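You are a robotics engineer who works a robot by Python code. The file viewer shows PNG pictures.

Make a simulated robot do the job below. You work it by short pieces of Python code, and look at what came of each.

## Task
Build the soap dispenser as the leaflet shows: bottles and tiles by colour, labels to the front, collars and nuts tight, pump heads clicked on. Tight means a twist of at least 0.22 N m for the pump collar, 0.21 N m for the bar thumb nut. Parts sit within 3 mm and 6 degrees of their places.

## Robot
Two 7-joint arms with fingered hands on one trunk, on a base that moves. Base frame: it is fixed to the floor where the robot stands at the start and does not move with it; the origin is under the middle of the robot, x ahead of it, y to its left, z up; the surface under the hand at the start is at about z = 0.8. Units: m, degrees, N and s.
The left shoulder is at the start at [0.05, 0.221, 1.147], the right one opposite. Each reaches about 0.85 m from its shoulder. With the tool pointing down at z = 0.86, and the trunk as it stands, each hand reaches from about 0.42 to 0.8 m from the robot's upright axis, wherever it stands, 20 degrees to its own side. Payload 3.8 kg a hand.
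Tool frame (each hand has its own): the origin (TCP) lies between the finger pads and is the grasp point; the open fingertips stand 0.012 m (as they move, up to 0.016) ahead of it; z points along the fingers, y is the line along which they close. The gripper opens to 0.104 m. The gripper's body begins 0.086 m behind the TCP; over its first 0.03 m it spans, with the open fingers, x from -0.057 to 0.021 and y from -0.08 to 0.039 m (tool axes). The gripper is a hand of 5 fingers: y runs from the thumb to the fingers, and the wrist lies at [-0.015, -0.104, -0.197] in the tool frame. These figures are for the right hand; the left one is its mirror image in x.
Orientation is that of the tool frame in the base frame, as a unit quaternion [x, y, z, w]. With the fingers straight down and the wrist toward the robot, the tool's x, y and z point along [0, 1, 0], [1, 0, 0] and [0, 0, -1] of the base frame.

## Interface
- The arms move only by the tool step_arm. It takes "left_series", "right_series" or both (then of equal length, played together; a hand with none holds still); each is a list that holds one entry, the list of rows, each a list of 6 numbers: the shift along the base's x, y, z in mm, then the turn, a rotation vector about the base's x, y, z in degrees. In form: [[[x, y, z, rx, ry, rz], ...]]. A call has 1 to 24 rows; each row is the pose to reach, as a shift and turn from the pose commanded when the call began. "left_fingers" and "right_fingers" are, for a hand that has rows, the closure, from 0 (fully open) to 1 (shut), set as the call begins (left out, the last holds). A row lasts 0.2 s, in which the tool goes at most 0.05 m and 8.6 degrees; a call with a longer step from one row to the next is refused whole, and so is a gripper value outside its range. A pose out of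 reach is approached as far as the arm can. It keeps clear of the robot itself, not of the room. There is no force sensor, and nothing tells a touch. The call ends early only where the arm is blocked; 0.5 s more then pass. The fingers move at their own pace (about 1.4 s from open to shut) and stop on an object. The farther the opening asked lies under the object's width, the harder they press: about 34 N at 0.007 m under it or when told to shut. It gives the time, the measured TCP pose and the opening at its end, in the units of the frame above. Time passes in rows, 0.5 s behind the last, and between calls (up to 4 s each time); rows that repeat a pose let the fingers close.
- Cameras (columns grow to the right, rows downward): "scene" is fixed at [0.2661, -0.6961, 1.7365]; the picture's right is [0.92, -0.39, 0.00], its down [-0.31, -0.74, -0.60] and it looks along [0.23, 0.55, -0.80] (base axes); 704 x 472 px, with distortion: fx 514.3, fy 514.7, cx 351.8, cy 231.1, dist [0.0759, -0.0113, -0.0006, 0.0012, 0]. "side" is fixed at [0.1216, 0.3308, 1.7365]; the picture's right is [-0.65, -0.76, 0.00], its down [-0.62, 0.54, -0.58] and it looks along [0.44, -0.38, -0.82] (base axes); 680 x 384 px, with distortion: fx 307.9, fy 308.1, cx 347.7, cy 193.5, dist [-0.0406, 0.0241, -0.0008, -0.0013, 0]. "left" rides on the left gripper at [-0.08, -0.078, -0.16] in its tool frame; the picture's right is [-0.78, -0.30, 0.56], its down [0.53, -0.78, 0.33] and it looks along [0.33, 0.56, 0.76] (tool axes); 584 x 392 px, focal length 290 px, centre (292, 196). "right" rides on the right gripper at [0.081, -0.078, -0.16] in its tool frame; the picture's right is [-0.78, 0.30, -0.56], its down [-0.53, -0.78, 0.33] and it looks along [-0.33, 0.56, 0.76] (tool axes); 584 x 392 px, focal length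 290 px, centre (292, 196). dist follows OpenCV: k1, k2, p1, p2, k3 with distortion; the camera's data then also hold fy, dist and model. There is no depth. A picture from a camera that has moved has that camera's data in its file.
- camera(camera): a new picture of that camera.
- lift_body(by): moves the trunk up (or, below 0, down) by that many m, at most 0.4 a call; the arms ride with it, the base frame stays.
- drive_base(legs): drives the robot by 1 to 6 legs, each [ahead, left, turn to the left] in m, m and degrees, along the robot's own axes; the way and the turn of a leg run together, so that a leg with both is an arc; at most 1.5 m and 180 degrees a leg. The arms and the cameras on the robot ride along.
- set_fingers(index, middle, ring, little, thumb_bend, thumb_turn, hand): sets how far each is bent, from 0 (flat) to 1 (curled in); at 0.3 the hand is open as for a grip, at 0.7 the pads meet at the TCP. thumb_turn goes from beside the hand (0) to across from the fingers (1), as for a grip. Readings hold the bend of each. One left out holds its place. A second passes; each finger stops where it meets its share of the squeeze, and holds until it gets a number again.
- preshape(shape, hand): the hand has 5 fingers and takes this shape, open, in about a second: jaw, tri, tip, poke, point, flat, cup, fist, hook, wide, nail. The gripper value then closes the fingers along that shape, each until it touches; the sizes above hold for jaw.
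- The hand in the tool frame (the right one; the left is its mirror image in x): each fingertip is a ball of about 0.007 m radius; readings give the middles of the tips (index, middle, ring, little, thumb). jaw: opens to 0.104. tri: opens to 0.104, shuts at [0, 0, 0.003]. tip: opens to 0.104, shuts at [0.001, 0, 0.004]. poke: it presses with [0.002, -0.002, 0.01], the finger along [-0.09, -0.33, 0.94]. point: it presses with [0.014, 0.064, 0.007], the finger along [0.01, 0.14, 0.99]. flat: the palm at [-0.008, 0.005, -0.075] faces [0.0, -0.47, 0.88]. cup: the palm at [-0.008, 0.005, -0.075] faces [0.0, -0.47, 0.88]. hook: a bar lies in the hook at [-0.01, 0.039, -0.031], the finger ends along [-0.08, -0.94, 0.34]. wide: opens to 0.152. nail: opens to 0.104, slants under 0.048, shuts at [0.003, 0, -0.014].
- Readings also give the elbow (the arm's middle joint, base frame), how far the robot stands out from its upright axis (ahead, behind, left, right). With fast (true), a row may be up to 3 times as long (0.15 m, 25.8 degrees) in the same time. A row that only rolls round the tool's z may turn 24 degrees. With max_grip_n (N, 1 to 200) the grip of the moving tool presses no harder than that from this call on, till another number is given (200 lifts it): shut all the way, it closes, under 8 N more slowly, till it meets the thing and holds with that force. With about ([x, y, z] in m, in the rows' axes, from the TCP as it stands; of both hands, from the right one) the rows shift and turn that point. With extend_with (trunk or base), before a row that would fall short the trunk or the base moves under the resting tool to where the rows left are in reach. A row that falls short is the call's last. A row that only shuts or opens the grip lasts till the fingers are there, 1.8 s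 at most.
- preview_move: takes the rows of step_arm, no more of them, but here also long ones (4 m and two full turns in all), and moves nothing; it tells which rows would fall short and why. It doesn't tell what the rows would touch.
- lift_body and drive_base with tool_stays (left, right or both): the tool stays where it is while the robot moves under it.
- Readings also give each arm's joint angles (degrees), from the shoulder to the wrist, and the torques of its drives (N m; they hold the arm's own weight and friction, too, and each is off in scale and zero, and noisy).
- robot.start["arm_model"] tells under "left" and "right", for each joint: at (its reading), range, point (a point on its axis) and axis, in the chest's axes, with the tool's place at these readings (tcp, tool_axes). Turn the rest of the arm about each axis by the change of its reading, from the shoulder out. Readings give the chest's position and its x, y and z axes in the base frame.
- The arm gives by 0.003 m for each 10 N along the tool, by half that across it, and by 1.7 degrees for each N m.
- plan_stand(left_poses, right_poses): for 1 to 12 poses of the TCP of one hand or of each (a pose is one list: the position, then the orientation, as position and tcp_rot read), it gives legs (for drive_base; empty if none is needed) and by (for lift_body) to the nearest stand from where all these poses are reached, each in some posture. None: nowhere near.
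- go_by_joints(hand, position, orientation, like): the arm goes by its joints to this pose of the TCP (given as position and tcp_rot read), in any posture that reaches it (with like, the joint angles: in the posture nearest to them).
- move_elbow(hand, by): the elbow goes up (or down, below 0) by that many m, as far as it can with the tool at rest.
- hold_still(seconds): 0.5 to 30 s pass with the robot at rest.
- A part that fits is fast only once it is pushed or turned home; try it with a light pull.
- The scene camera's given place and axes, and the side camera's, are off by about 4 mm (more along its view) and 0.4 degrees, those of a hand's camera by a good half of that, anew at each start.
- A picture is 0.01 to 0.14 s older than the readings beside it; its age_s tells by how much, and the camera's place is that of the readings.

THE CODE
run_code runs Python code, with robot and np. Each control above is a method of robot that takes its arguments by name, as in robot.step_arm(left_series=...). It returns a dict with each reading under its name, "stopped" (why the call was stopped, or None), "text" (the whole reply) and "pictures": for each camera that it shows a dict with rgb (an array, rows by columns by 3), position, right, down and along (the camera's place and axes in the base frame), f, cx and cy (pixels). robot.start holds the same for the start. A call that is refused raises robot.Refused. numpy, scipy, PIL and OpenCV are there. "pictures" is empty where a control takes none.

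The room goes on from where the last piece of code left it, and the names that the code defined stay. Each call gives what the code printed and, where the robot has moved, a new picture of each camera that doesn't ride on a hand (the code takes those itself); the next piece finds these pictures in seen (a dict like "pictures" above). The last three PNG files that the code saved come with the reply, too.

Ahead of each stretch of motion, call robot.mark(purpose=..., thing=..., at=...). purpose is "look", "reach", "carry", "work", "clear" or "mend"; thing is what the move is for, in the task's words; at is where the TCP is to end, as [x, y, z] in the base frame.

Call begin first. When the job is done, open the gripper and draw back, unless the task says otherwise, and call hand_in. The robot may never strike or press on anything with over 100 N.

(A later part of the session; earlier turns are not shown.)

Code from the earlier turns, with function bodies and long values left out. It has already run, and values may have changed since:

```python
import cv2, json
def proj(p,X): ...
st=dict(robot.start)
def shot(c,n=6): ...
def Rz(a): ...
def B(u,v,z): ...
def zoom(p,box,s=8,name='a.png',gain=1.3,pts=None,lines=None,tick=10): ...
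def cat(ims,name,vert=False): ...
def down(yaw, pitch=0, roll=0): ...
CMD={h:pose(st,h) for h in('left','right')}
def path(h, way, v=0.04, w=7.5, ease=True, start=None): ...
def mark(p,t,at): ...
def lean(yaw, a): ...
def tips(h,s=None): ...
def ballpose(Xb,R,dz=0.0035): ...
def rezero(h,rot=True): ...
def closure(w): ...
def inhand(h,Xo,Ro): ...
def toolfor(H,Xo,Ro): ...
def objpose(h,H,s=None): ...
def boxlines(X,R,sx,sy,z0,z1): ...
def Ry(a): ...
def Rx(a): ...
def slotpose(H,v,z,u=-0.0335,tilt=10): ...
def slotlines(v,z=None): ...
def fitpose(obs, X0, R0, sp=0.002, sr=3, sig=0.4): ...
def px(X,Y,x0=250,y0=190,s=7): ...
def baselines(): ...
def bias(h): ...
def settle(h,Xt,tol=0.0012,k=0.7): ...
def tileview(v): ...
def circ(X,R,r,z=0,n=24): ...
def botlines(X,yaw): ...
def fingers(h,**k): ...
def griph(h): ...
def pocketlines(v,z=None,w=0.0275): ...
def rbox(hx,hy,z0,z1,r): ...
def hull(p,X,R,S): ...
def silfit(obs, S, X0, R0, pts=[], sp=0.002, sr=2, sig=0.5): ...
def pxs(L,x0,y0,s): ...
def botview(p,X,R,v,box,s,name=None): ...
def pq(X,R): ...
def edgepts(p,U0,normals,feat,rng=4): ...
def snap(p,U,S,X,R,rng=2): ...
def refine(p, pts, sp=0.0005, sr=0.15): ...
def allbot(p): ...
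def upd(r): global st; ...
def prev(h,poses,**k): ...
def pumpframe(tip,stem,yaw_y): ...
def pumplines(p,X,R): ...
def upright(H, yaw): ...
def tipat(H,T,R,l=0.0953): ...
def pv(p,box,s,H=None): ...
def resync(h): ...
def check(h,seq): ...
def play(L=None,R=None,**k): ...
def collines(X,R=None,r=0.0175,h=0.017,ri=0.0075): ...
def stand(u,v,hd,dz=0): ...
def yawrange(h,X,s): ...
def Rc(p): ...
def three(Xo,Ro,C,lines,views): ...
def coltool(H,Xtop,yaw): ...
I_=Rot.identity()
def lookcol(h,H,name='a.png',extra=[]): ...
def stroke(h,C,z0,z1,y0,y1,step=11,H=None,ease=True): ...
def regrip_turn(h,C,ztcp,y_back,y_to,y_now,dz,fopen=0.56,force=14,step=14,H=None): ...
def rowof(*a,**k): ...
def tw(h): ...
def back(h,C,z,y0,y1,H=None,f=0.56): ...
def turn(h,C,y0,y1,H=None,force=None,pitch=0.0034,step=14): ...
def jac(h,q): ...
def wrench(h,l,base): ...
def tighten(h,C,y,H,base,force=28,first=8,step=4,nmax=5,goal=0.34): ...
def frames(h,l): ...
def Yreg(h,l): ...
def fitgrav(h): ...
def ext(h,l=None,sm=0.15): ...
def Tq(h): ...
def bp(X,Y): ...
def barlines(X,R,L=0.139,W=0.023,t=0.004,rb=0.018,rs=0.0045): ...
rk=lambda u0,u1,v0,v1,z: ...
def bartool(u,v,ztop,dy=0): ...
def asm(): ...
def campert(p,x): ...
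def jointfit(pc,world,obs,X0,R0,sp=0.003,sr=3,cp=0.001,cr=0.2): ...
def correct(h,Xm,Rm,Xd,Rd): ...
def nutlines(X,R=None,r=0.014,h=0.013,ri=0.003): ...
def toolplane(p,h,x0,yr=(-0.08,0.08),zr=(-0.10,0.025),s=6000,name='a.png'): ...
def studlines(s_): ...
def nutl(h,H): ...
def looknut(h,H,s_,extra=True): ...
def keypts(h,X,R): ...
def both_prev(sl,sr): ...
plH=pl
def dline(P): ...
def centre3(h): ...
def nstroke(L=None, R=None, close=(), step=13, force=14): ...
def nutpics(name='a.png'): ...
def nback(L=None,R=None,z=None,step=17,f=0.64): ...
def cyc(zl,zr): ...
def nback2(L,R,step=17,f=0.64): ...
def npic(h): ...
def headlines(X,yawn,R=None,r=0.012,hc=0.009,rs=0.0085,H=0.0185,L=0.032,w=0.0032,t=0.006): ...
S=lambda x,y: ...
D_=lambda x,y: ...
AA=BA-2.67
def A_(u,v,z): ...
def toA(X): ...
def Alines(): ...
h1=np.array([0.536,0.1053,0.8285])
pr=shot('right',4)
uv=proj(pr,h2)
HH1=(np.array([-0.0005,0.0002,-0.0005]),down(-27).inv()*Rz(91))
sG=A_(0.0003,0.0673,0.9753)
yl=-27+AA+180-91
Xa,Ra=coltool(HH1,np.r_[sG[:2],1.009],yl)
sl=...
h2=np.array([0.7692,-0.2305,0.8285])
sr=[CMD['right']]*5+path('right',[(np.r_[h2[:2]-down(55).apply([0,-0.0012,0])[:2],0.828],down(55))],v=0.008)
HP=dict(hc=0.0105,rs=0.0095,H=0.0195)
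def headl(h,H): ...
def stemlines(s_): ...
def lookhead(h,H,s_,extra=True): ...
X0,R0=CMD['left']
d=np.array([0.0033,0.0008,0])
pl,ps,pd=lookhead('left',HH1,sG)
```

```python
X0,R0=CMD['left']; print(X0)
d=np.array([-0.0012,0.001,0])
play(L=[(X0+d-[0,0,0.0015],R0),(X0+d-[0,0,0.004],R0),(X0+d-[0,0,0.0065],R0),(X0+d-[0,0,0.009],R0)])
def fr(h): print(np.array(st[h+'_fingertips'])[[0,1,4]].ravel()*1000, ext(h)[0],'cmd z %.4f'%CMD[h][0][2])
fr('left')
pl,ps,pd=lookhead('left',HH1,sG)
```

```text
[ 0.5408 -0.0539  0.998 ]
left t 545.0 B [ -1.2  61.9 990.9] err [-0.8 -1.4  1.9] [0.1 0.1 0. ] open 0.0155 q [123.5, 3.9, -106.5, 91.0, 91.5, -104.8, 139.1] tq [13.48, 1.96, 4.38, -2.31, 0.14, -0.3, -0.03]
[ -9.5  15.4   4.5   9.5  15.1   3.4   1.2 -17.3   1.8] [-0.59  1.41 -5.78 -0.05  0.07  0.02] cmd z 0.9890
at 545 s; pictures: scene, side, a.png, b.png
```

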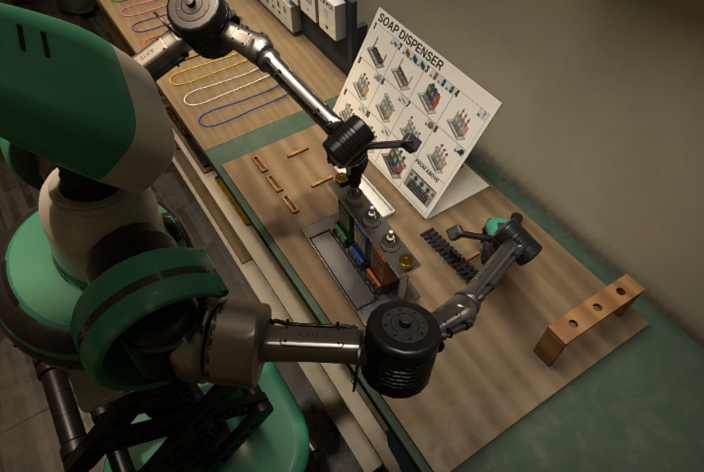

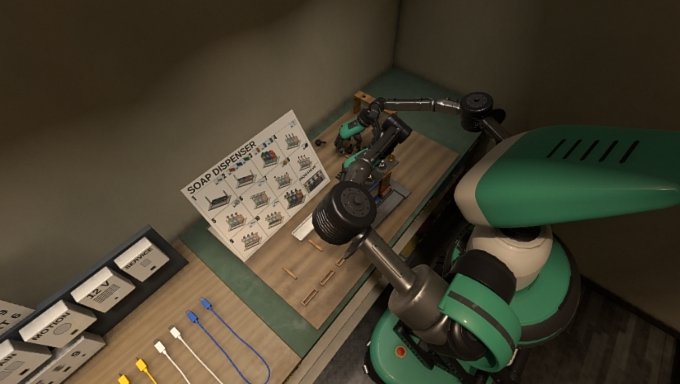

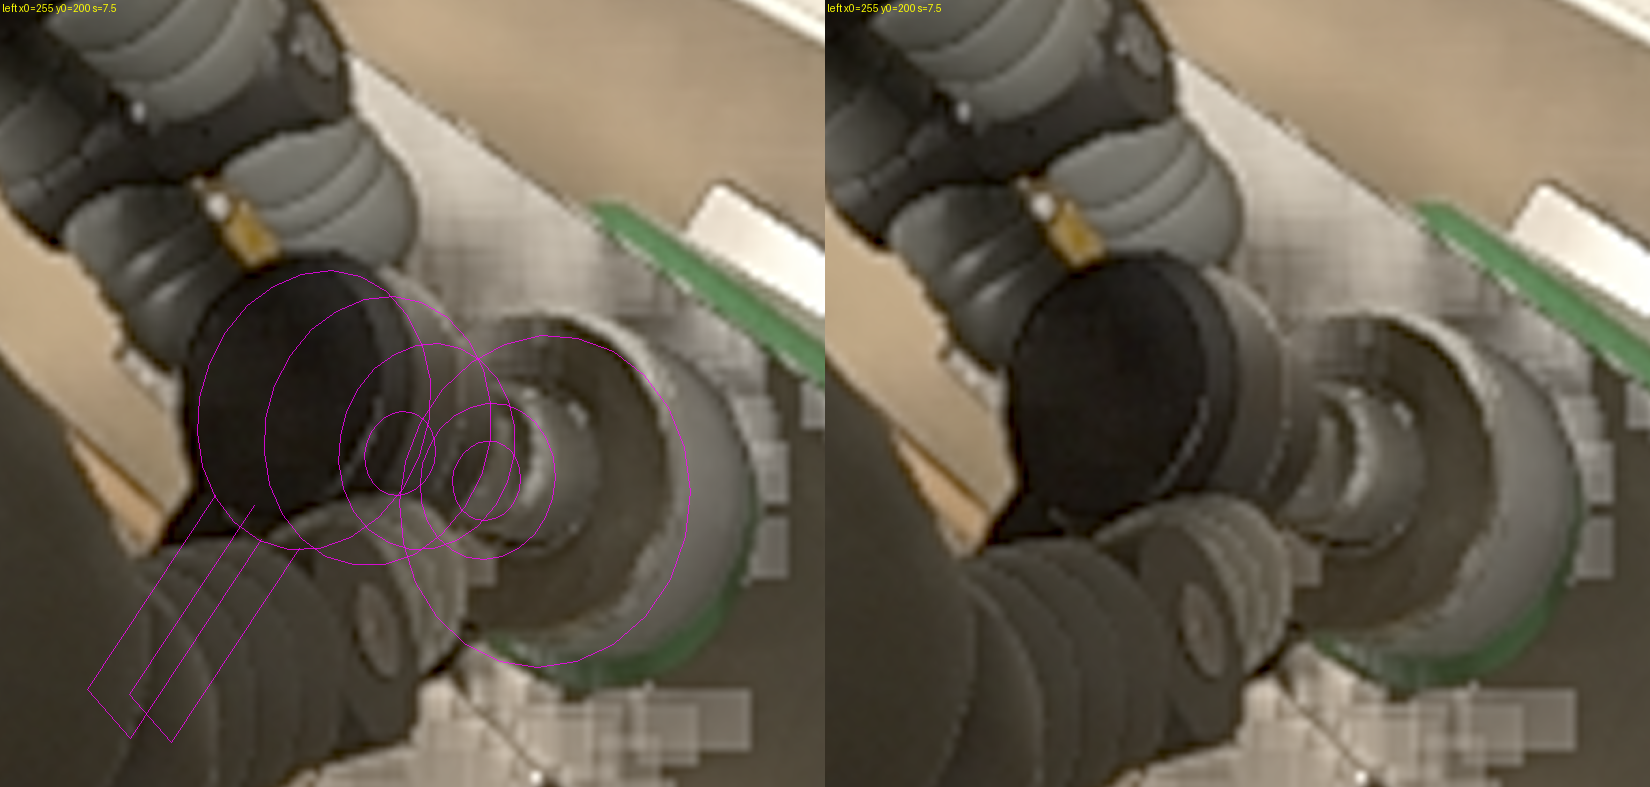

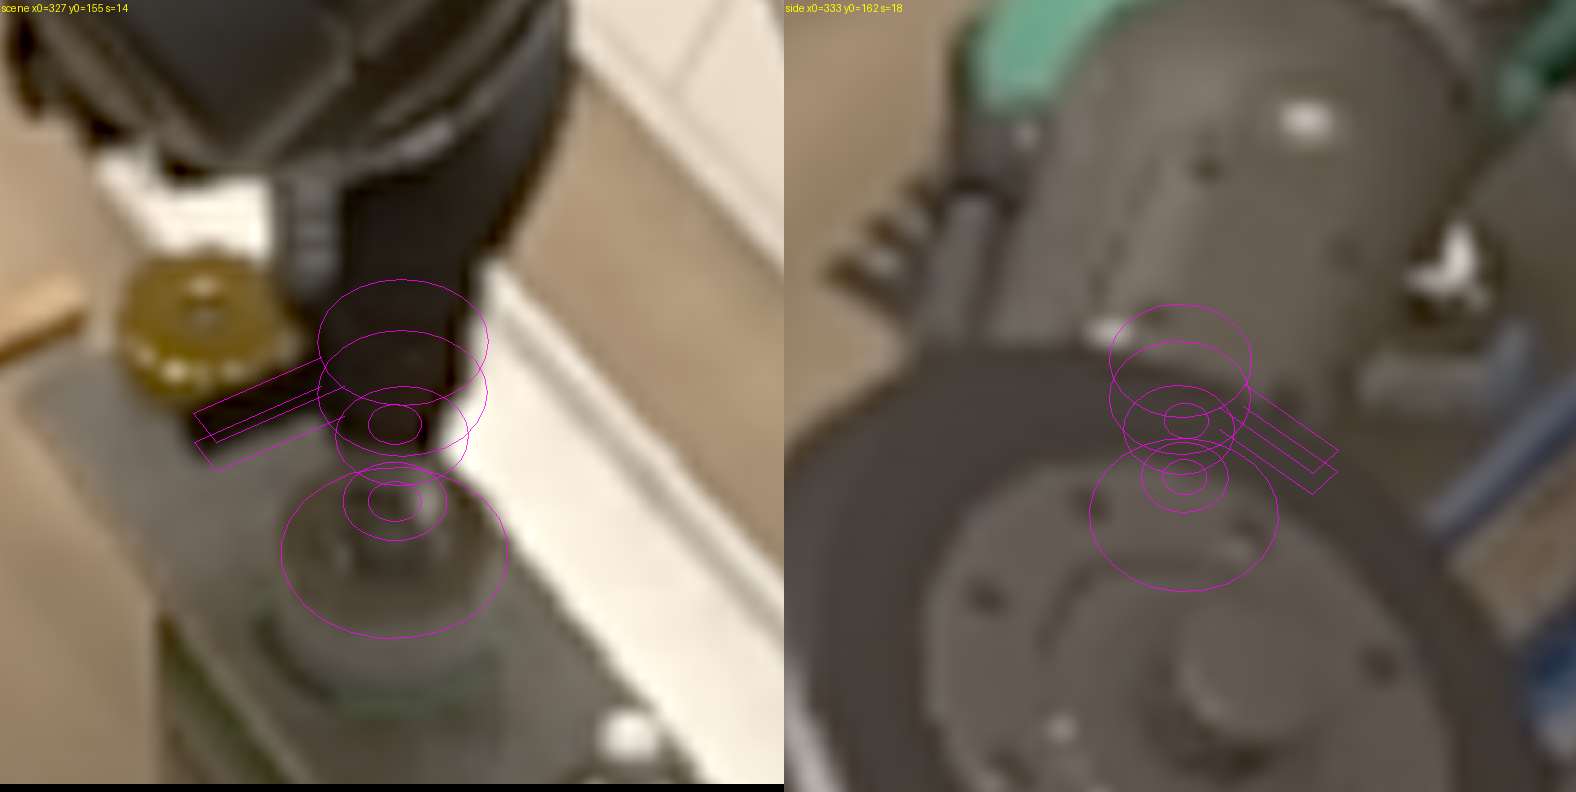

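```python
mark('work','pump head',np.r_[sG[:2],0.982])
X0,R0=CMD['left']
play(L=[(X0-[0,0,0.0015],R0),(X0-[0,0,0.003],R0)],lf=1.0,max_grip_n=26); fr('left')
pl,ps,pd=lookhead('left',HH1,sG)
```

```text
left t 545.8 B [ -0.8  62.6 989. ] err [-0.5 -0.6  3. ] [ 0.1 -0.   0. ] open 0.0154 q [123.3, 3.8, -106.6, 91.1, 91.3, -104.7, 139.3] tq [11.83, 1.82, 3.58, -1.51, 0.41, -0.1, -0.01]
[ -9.5  15.4   4.5   8.9  15.3   3.   -0.2 -17.4   2.7] [-1.    1.48 -9.2  -0.05  0.01  0.05] cmd z 0.9860
at 546 s; pictures: scene, side, a.png, b.png
```

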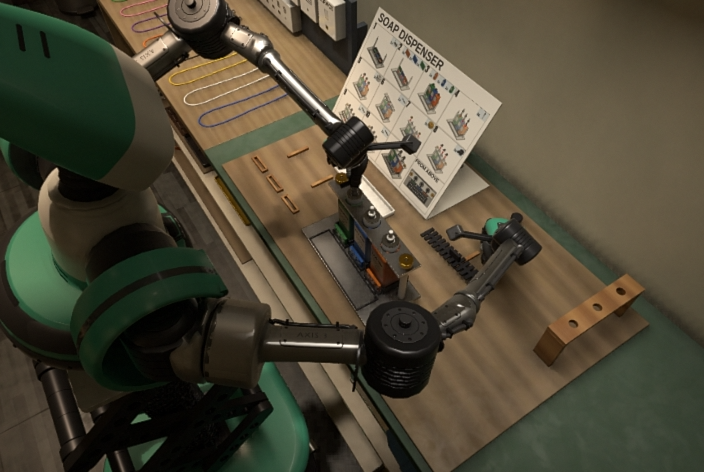

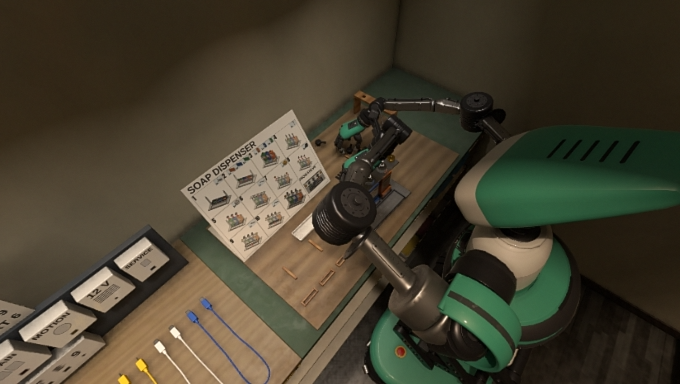

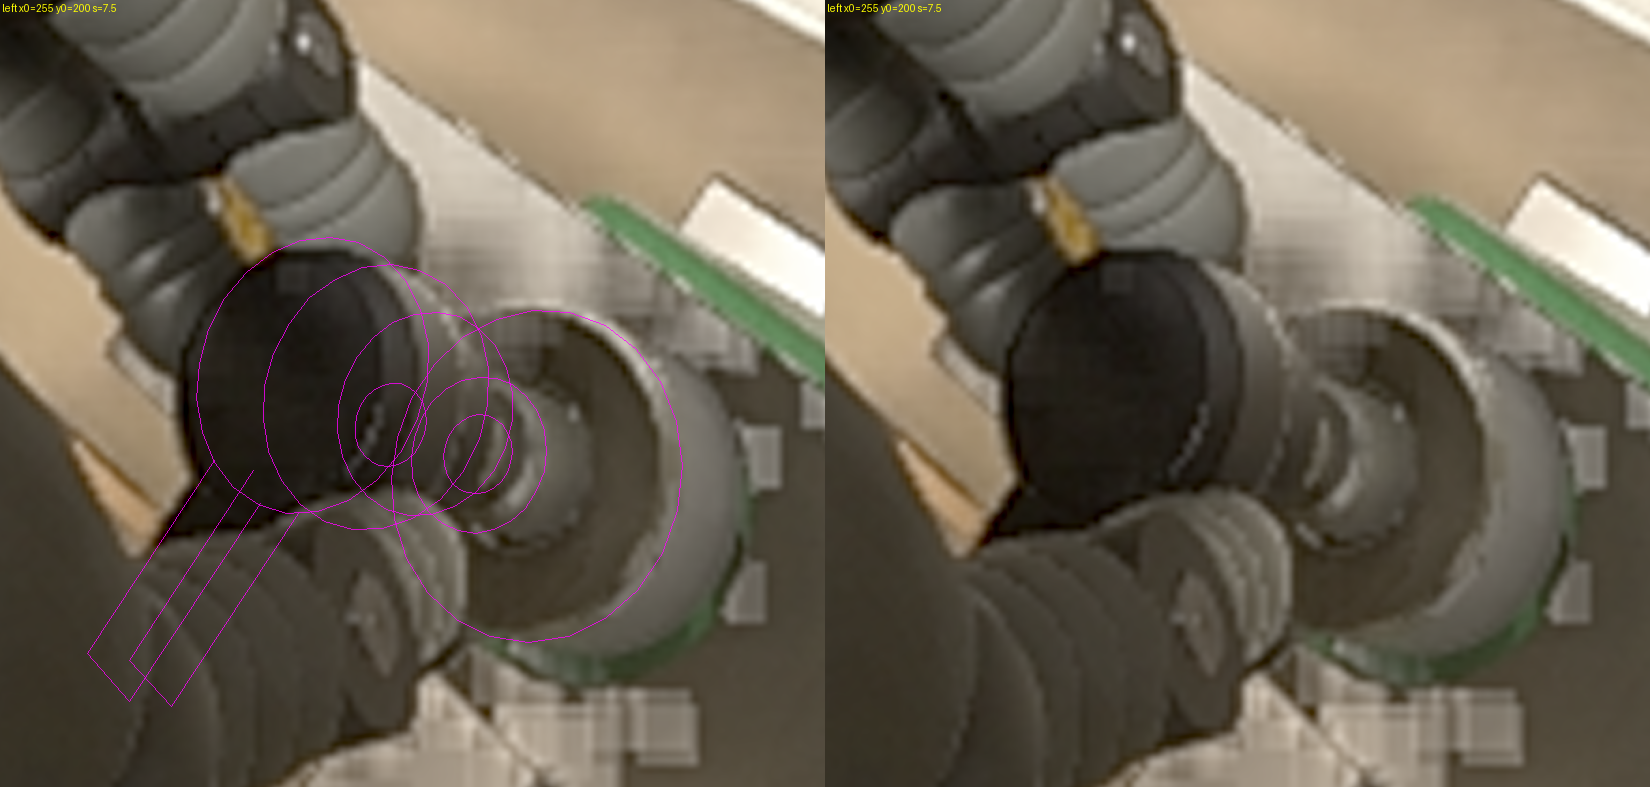

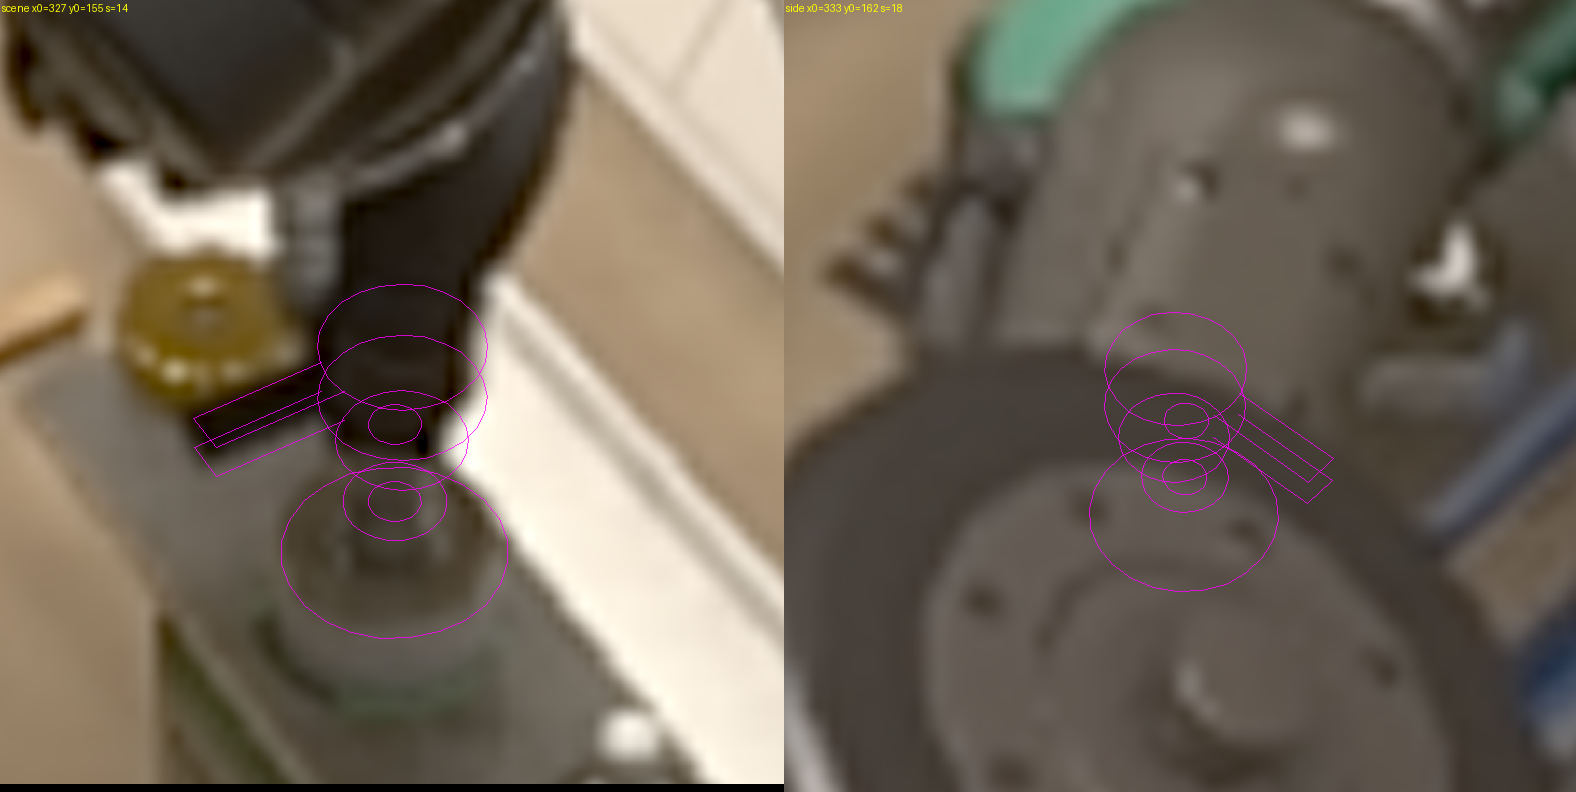

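```python
def hpic(h):
    p=shot(h,3); return zoom(p,(270,220,360,295) if h=='left' else (225,220,315,295),5.5,None,gain=1.9)
def spic(s_,c='scene'):
    q=shot(c,6); uv=proj(q,np.r_[s_[:2],0.98]); sc=12 if c=='scene' else 16; hw=int(245/sc)
    return zoom(q,(int(uv[0])-hw,int(uv[1])-hw,int(uv[0])+hw,int(uv[1])+hw),sc,None,gain=1.9)
pics=[];sp=[]
for i in range(3):
    X0,R0=CMD['left']
    play(L=[(X0-[0,0,0.0015],R0),(X0-[0,0,0.003],R0)]); fr('left'); pics.append(hpic('left')); sp.append(spic(sG))
    if ext('left')[0][2]<-22: break
cat(pics,'a.png'); cat(sp,'b.png')
```

```text
left t 546.6 B [  0.4  62.7 986.4] err [ 0.6 -0.3  3.4] [0.2 0.1 0. ] open 0.0154 q [123.1, 3.7, -106.8, 90.9, 91.1, -104.6, 139.4] tq [11.98, 1.11, 3.64, -1.85, 0.23, -0.06, 0.03]
[ -9.5  15.4   4.5   9.2  13.7   2.3  -0.2 -17.4   2.7] [-0.27  0.86 -9.1   0.05 -0.01  0.08] cmd z 0.9830
left t 547.4 B [ -0.2  62.5 984. ] err [ 0.1 -0.6  4. ] [ 0.2 -0.   0.1] open 0.0155 q [122.8, 3.5, -106.9, 90.8, 91.0, -104.5, 139.5] tq [11.41, 1.5, 4.1, -2.02, 0.31, 0.27, -0.1]
[ -9.5  15.4   4.5  10.4  14.7   3.   -0.2 -17.4   2.7] [ 0.25  0.19 -9.16 -0.07  0.11 -0.05] cmd z 0.9800
left t 548.0 B [  0.   62.6 983.5] err [ 0.3 -0.5  6.5] [ 0.2 -0.   0.1] open 0.0152 q [122.7, 3.5, -107.0, 90.8, 90.8, -104.4, 139.5] tq [10.14, 1.43, 3.05, -1.64, 0.5, 0.41, 0.02]
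[ -9.5  15.4   4.5   9.3  14.1   3.2  -0.2 -17.4   2.7] [  0.45   0.53 -12.59  -0.06   0.06   0.1 ] cmd z 0.9770
at 548 s; pictures: scene, side, a.png, b.png
```

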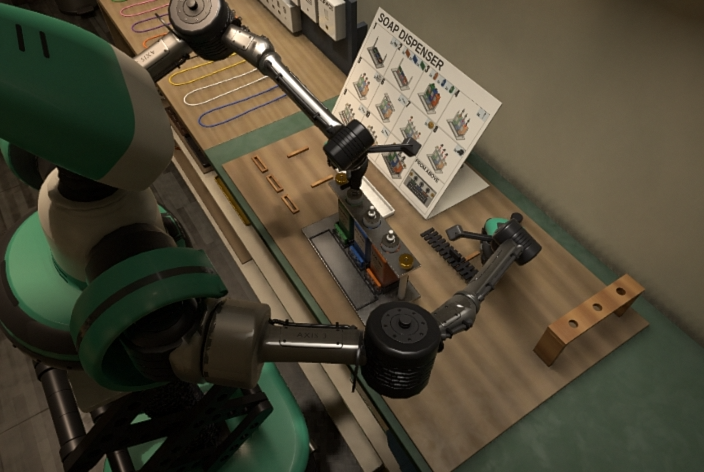

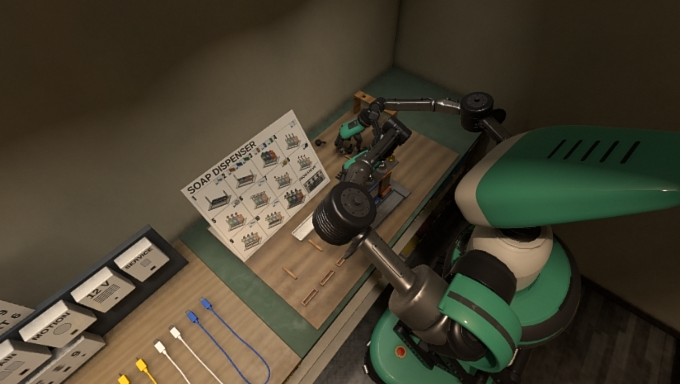

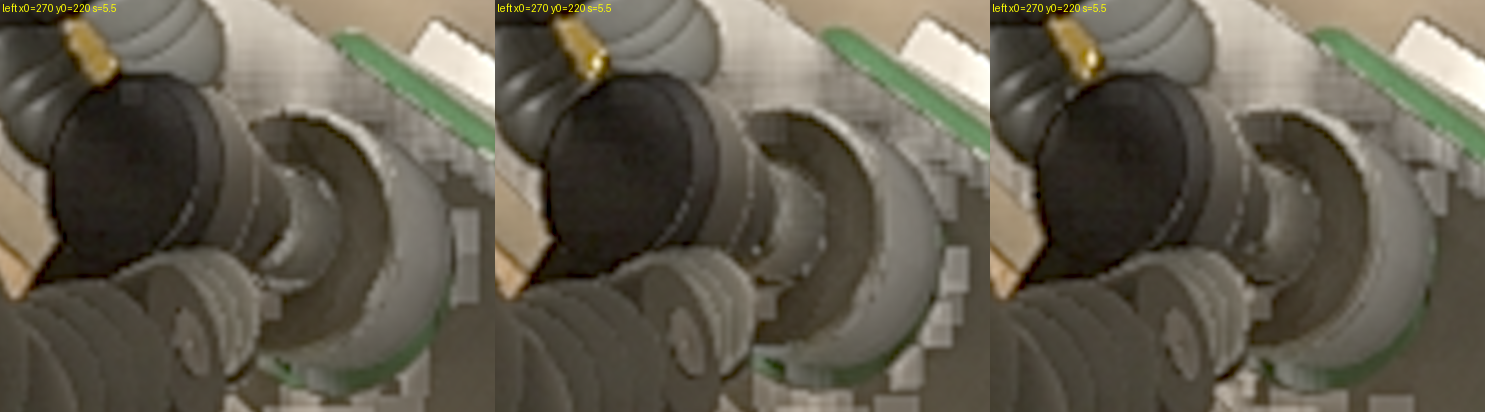

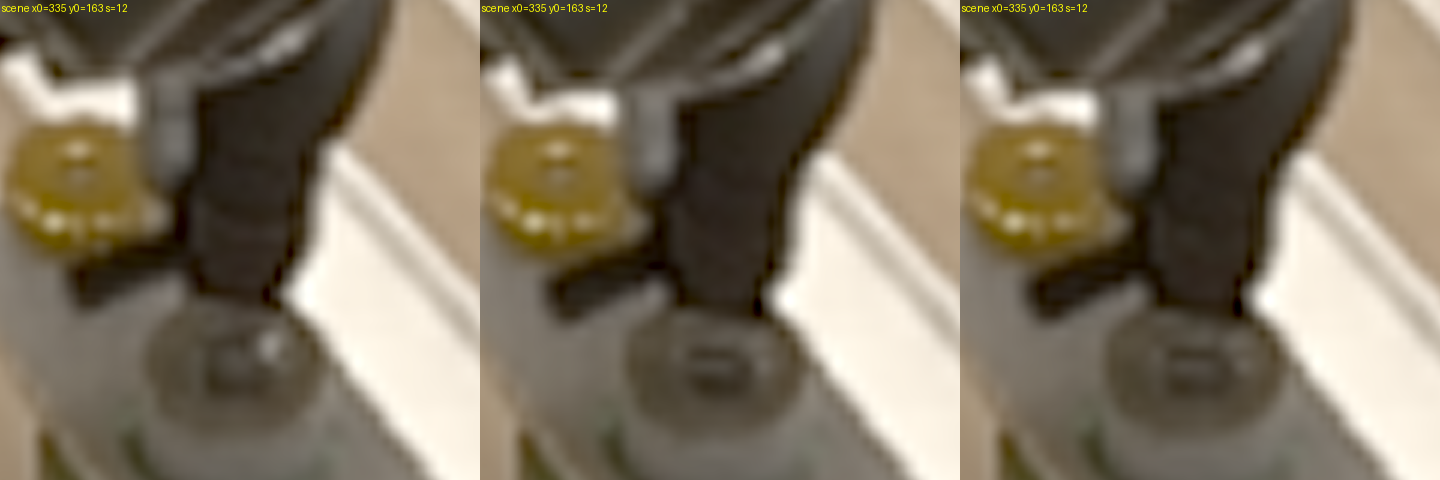

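```python
pics=pics[-1:];sp=sp[-1:]
for i in range(2):
    X0,R0=CMD['left']
    play(L=[(X0-[0,0,0.0012],R0),(X0-[0,0,0.0025],R0)]); fr('left'); pics.append(hpic('left')); sp.append(spic(sG))
    if ext('left')[0][2]<-22: break
cat(pics,'a.png'); cat(sp,'b.png')
```

```text
left t 548.7 B [ -0.1  61.6 982.6] err [ 0.3 -1.5  8.1] [ 0.3 -0.3  0. ] open 0.0154 q [122.6, 3.5, -107.0, 90.9, 90.6, -104.3, 139.7] tq [8.05, 1.33, 1.49, -1.08, 1.06, 0.88, -0.09]
[ -9.5  15.4   4.5   9.3  14.1   3.2  -0.2 -17.4   2.7] [  0.58   0.89 -18.38  -0.15   0.14   0.07] cmd z 0.9745
left t 549.3 B [ -0.2  61.5 982.4] err [ 0.3 -1.6 10.4] [ 0.3 -0.4 -0.1] open 0.0154 q [122.6, 3.6, -107.0, 91.0, 90.5, -104.3, 139.7] tq [6.05, 0.42, 0.72, -0.72, 1.07, 0.95, -0.11]
[ -9.5  15.4   4.5   9.3  14.1   3.2  -0.2 -17.4   2.7] [  0.79   0.86 -21.45   0.     0.06   0.04] cmd z 0.9720
at 549 s; pictures: scene, side, a.png, b.png
```

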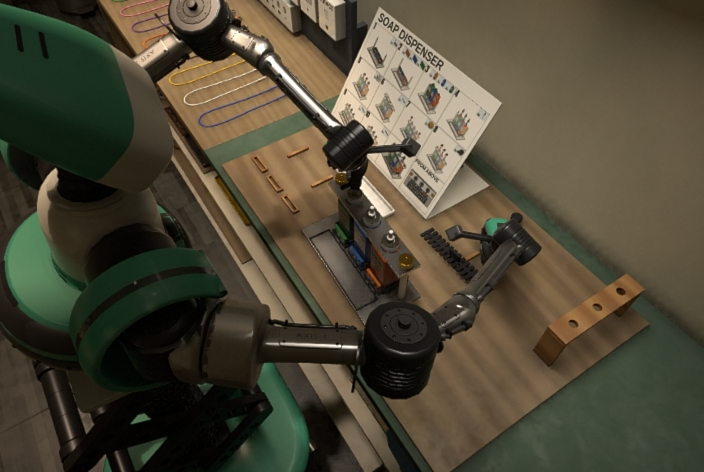

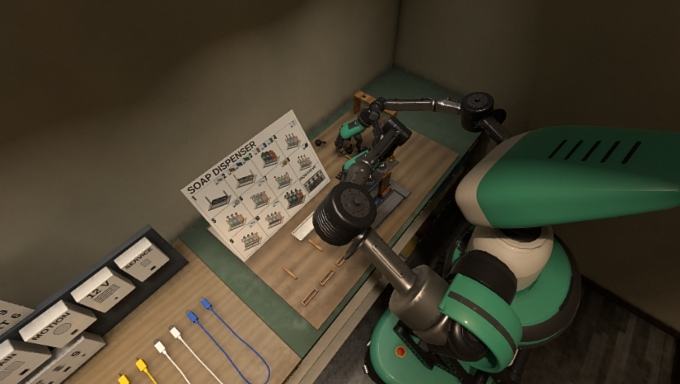

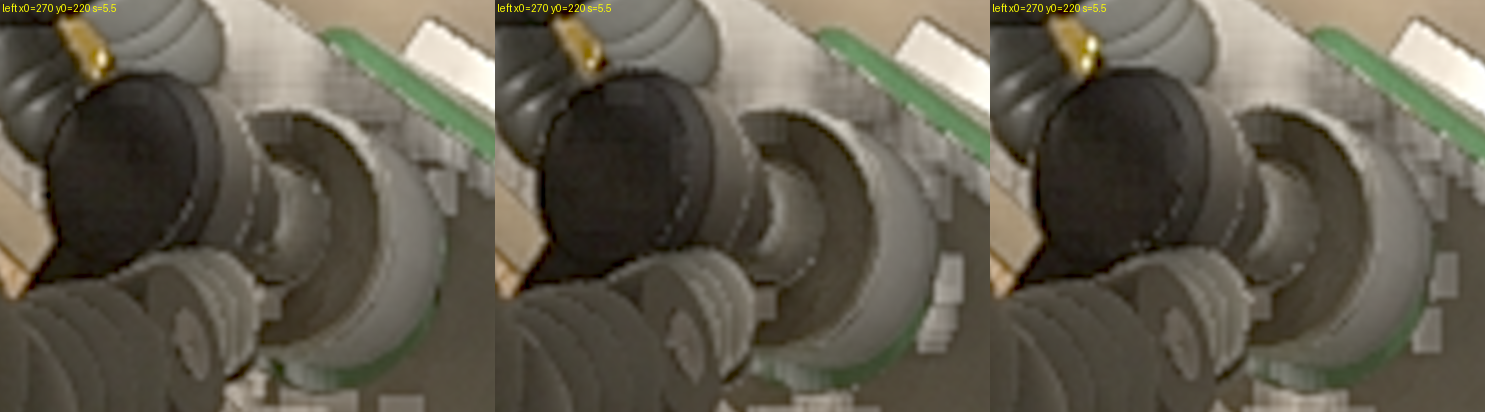

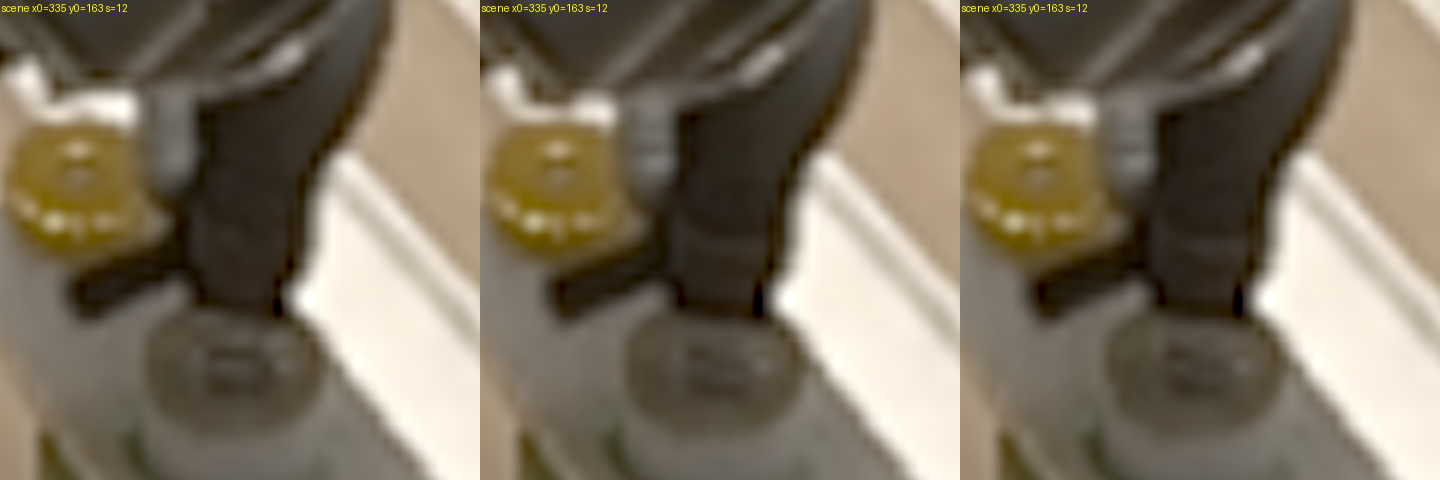

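```python
X0,R0=CMD['left']; pics=pics[-1:];sp=sp[-1:]
play(L=[(np.r_[X0[:2],z],R0) for z in (0.976,0.980,0.9835)]); fr('left'); pics.append(hpic('left')); sp.append(spic(sG))
if ext('left')[0][2]>-4:
    play(L=[(np.r_[X0[:2],z],R0) for z in (0.9855,0.9875)]); fr('left'); pics.append(hpic('left')); sp.append(spic(sG))
cat(pics,'a.png'); cat(sp,'b.png')
```

```text
left t 550.2 B [ -0.6  62.9 983.4] err [-0.4 -0.3 -0.1] [ 0.2  0.3 -0.1] open 0.0151 q [122.7, 3.7, -106.6, 91.0, 90.9, -104.7, 139.4] tq [15.11, 2.01, 6.34, -3.05, -0.37, -0.49, -0.02]
[ -9.5  15.4   4.5  10.4  15.3   2.    0.3 -15.6   3. ] [-0.13  0.24 -0.12 -0.02  0.08 -0.04] cmd z 0.9835
left t 551.1 B [ -1.2  61.5 985.8] err [-0.7 -1.8 -1.7] [ 0.2  0.3 -0.2] open 0.0146 q [122.8, 3.8, -106.4, 91.1, 91.0, -104.9, 139.3] tq [18.14, 3.08, 7.53, -3.2, -0.66, -1.05, 0.12]
[ -9.5  15.4   4.5   9.7  15.1   4.3   0.3 -15.6   3. ] [-1.15  0.96  5.6  -0.08  0.01  0.05] cmd z 0.9875
at 551 s; pictures: scene, side, a.png, b.png
```

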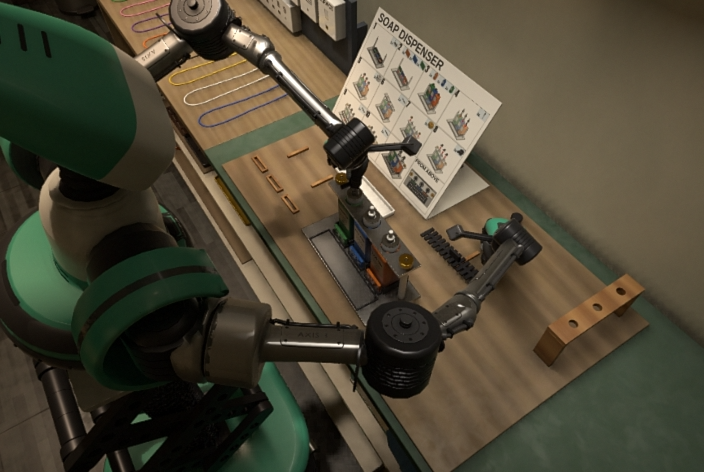

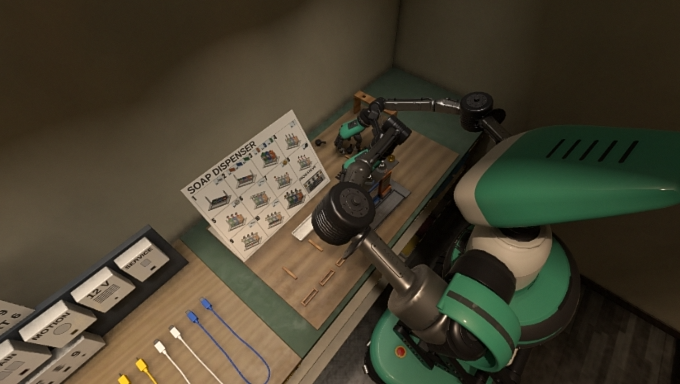

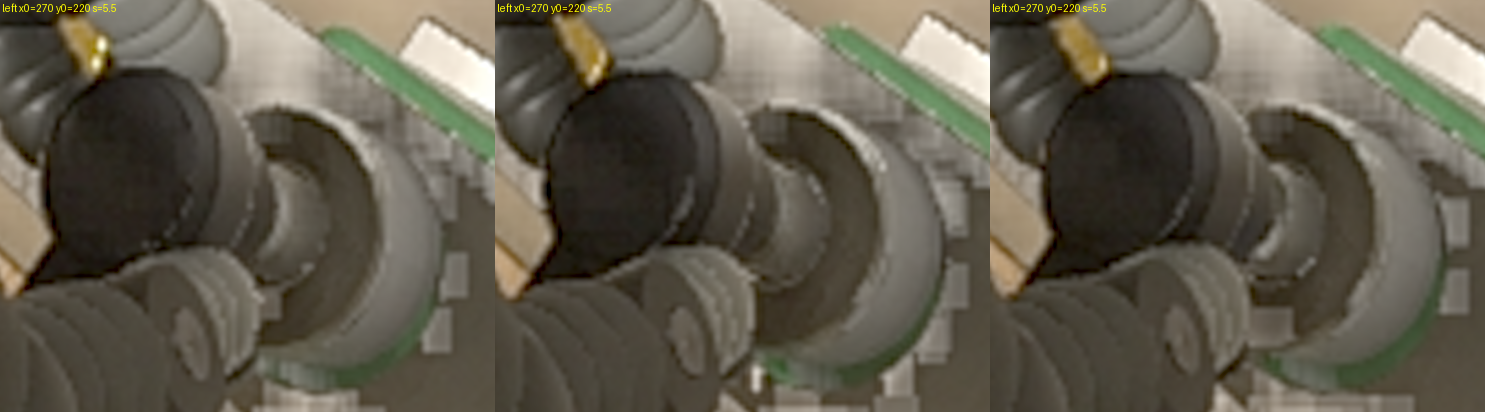

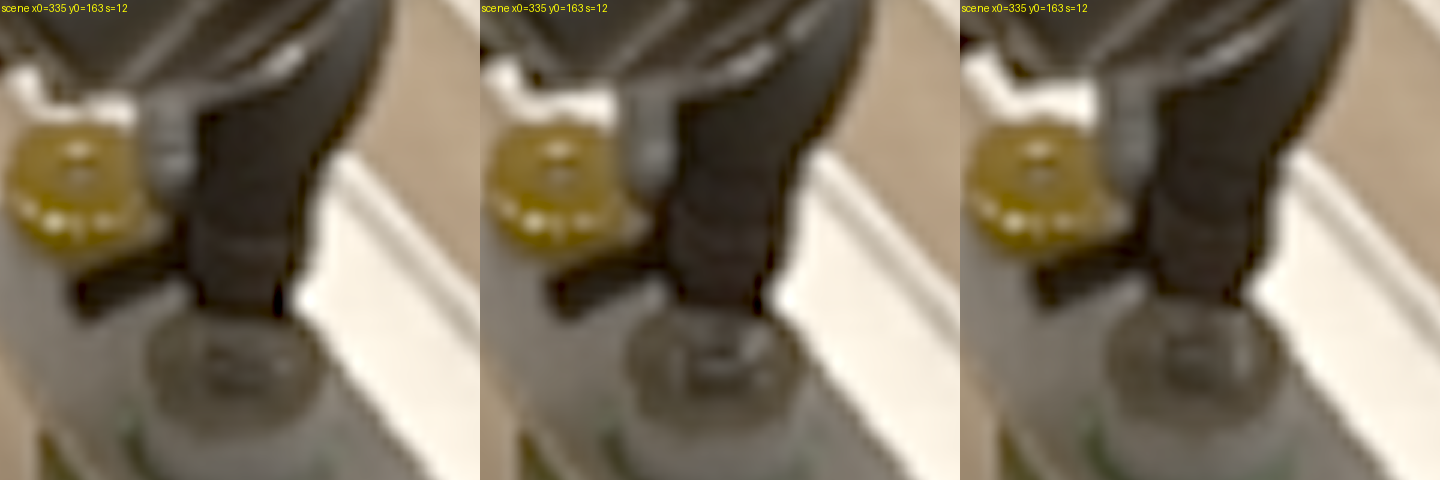

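```python
pl=shot('left',5); ps=shot('scene',10)
zoom(plH,(410,50,520,150),10,'a.png',gain=1.3)
Xo=np.r_[sG[:2],0.986]
uv=proj(ps,Xo)
zoom(ps,(int(uv[0])-25,int(uv[1])-15,int(uv[0])+15,int(uv[1])+25),20,'b.png',gain=1.9,lines=headlines(Xo,AA+180,**HP))
zoom(pl,(0,0,584,392),2.5,'c.png',gain=1.4)
```

```text
at 551 s; pictures: a.png, b.png, c.png
```

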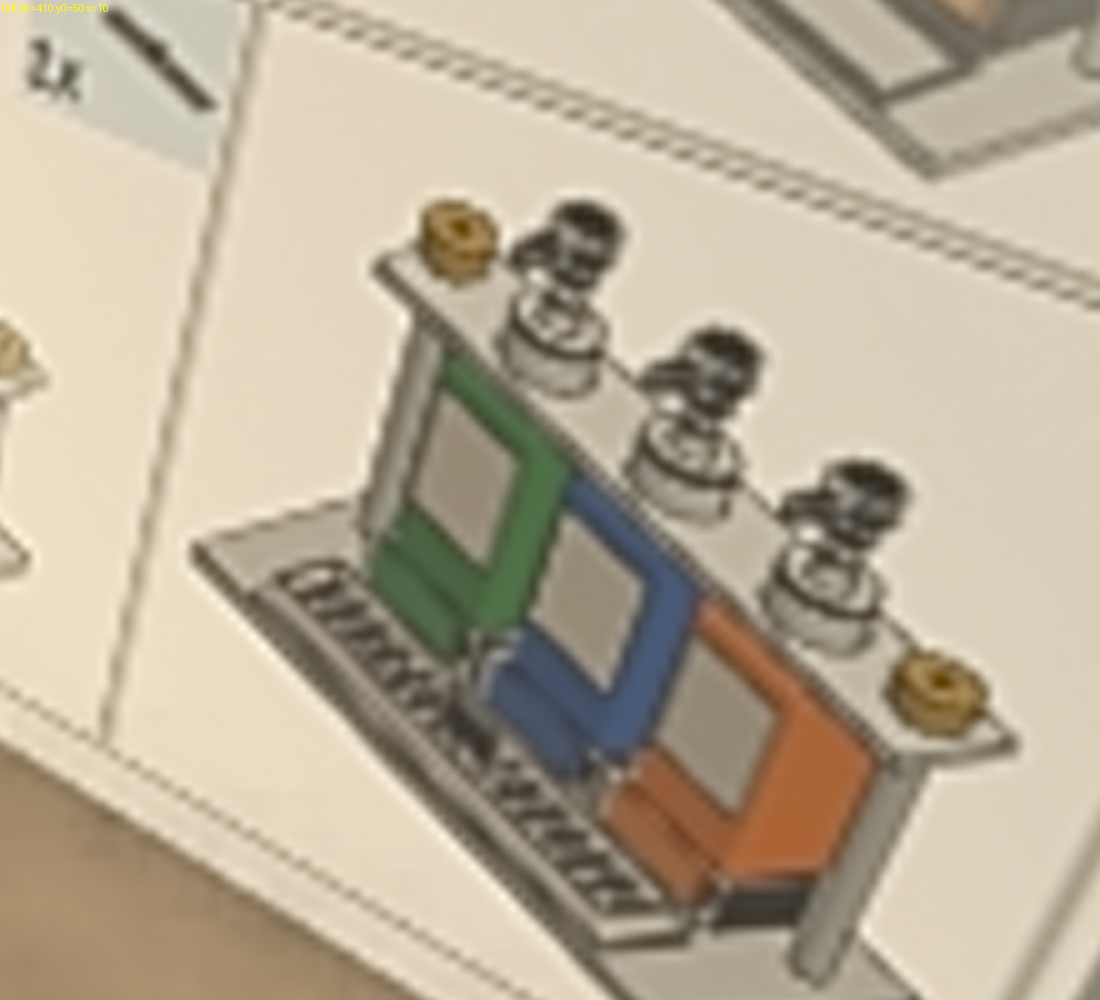

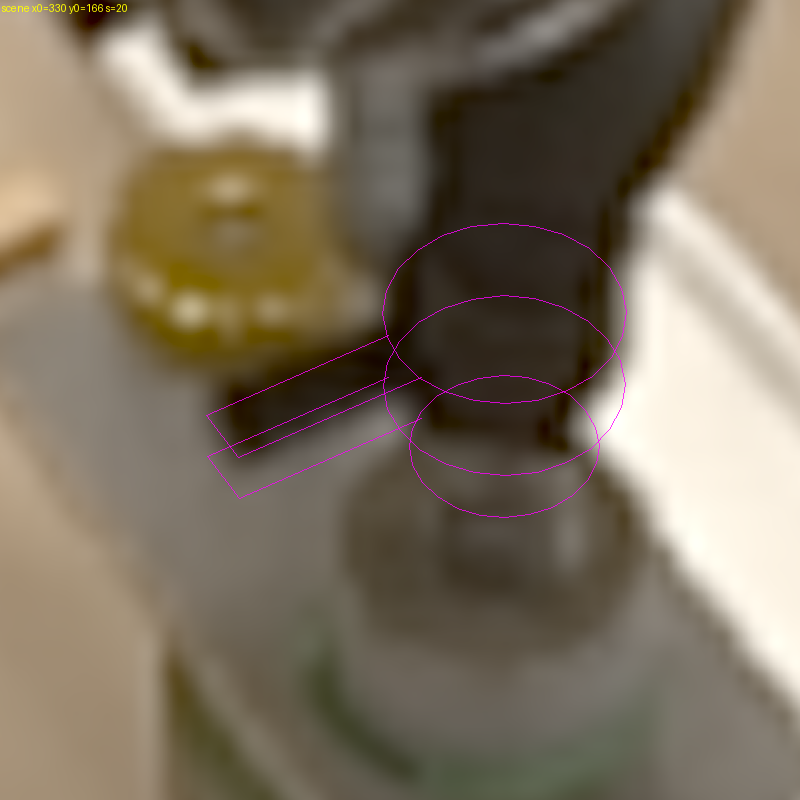

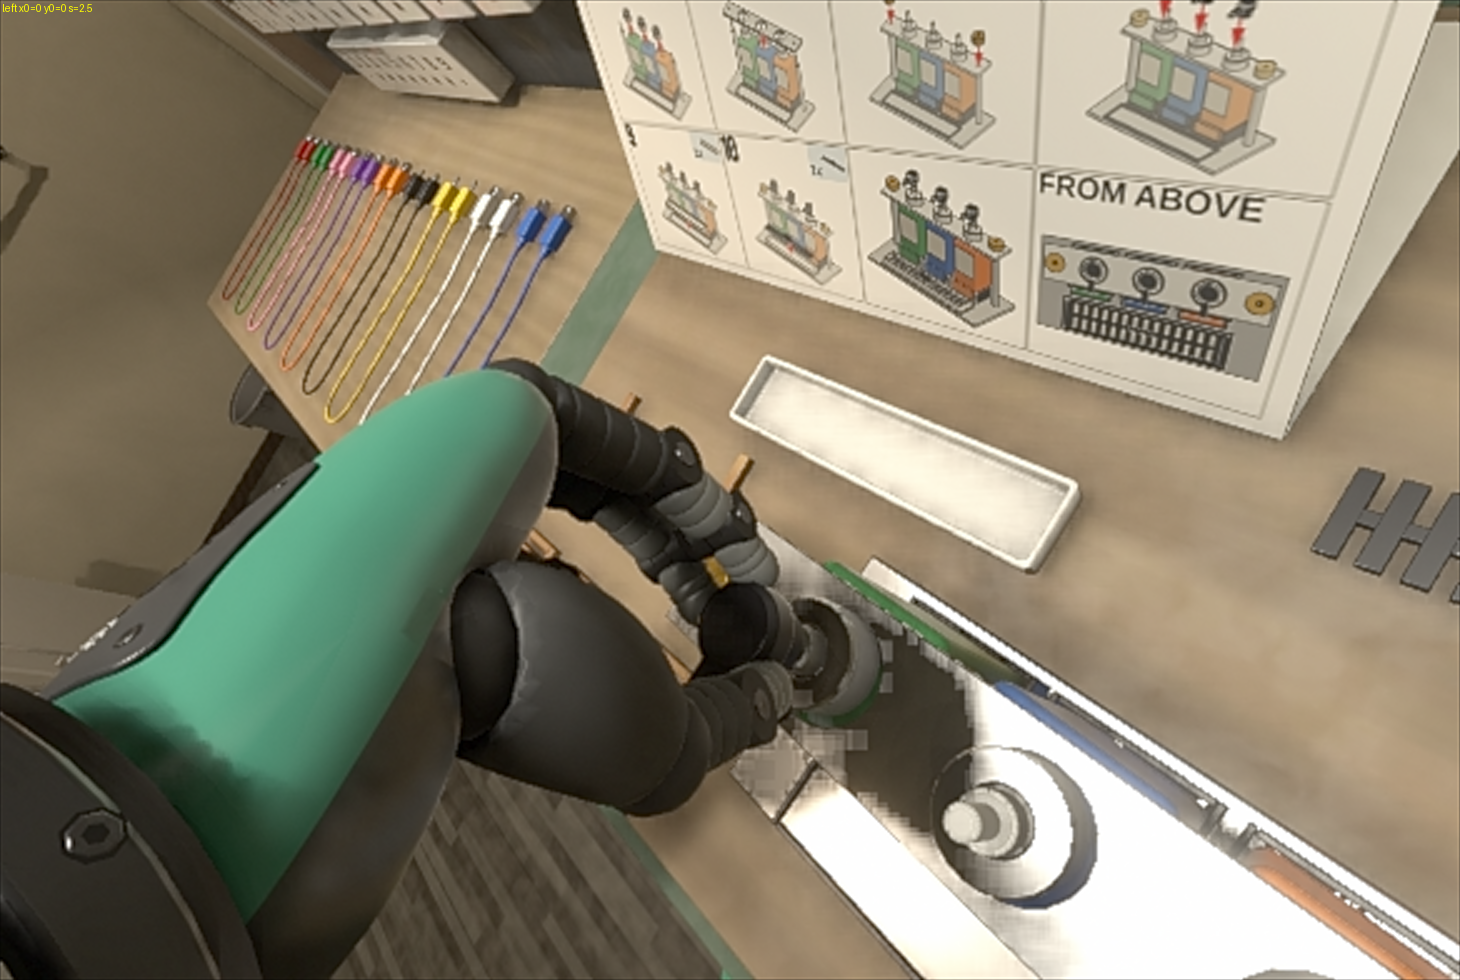

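```python
src=np.array([[0.1197,0.9485],[-0.1197,0.9485],[0.1197,0.8153],[-0.1197,0.8153],[0.0675,0.948],[0,0.948],[-0.0675,0.948]])
dst=np.array([[458,226],[940,680],[380,528],[814,970],[556,316],[688,440],[824,574]],float)
Hm,_=cv2.findHomography(dst,src*1000)
print(cv2.perspectiveTransform(dst[None],Hm)[0].round(1))
print(cv2.perspectiveTransform(np.array([[[590,220],[728,346],[872,480]]],float),Hm)[0].round(1))
zoom(plH,(445,60,515,155),12,'a.png',gain=1.2)
```

```text
[[ 119.6  947.9]
 [-120.2  948.3]
 [ 119.7  815.1]
 [-119.7  815.5]
 [  67.4  948.7]
 [   0.   948.9]
 [ -66.8  947.2]]
[[ 64.9 988.6]
 [ -3.2 988.8]
 [-70.8 988.4]]
at 551 s; pictures: a.png
```

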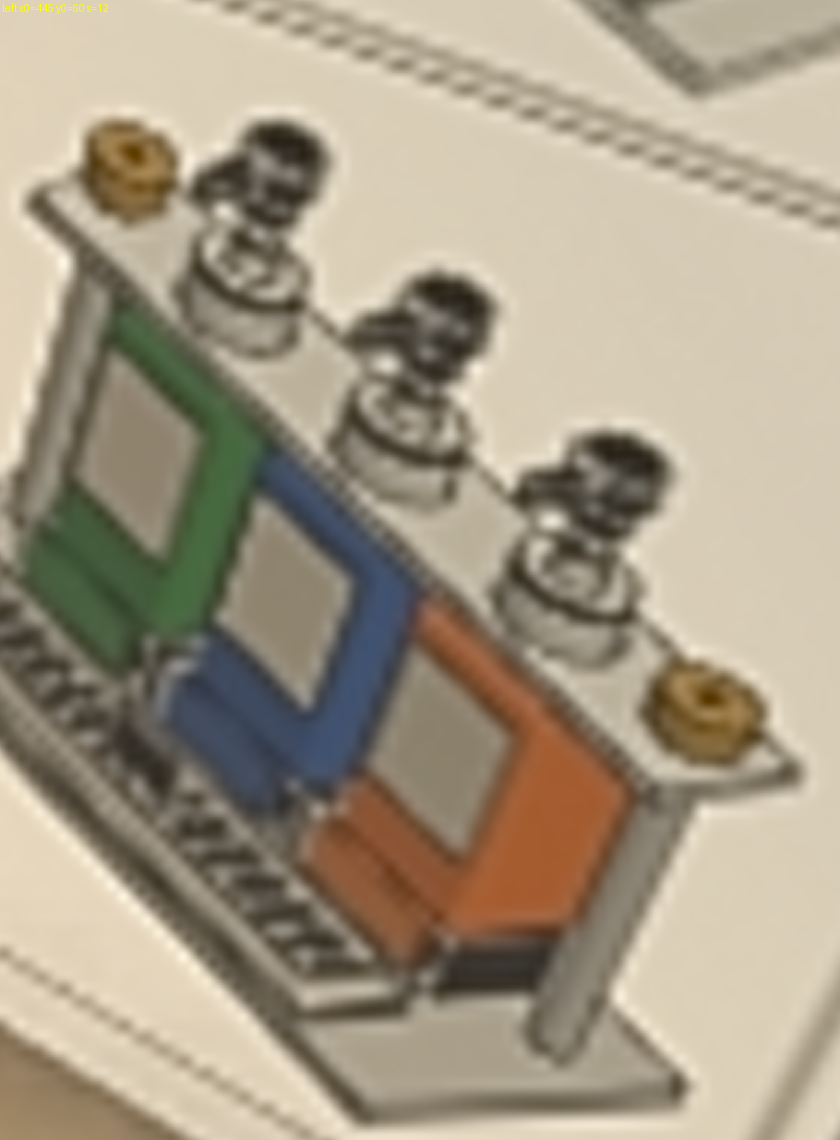

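```python
plT=pl; pd=shot('side',8)
zoom(pl,(280,130,445,240),9,'a.png',gain=0.8)
a=zoom(ps,(325,150,405,225),10,None,gain=0.9); b=zoom(pd,(280,185,350,250),11.5,None,gain=0.9); cat([a,b],'b.png')
```

```text
at 551 s; pictures: a.png, b.png
```

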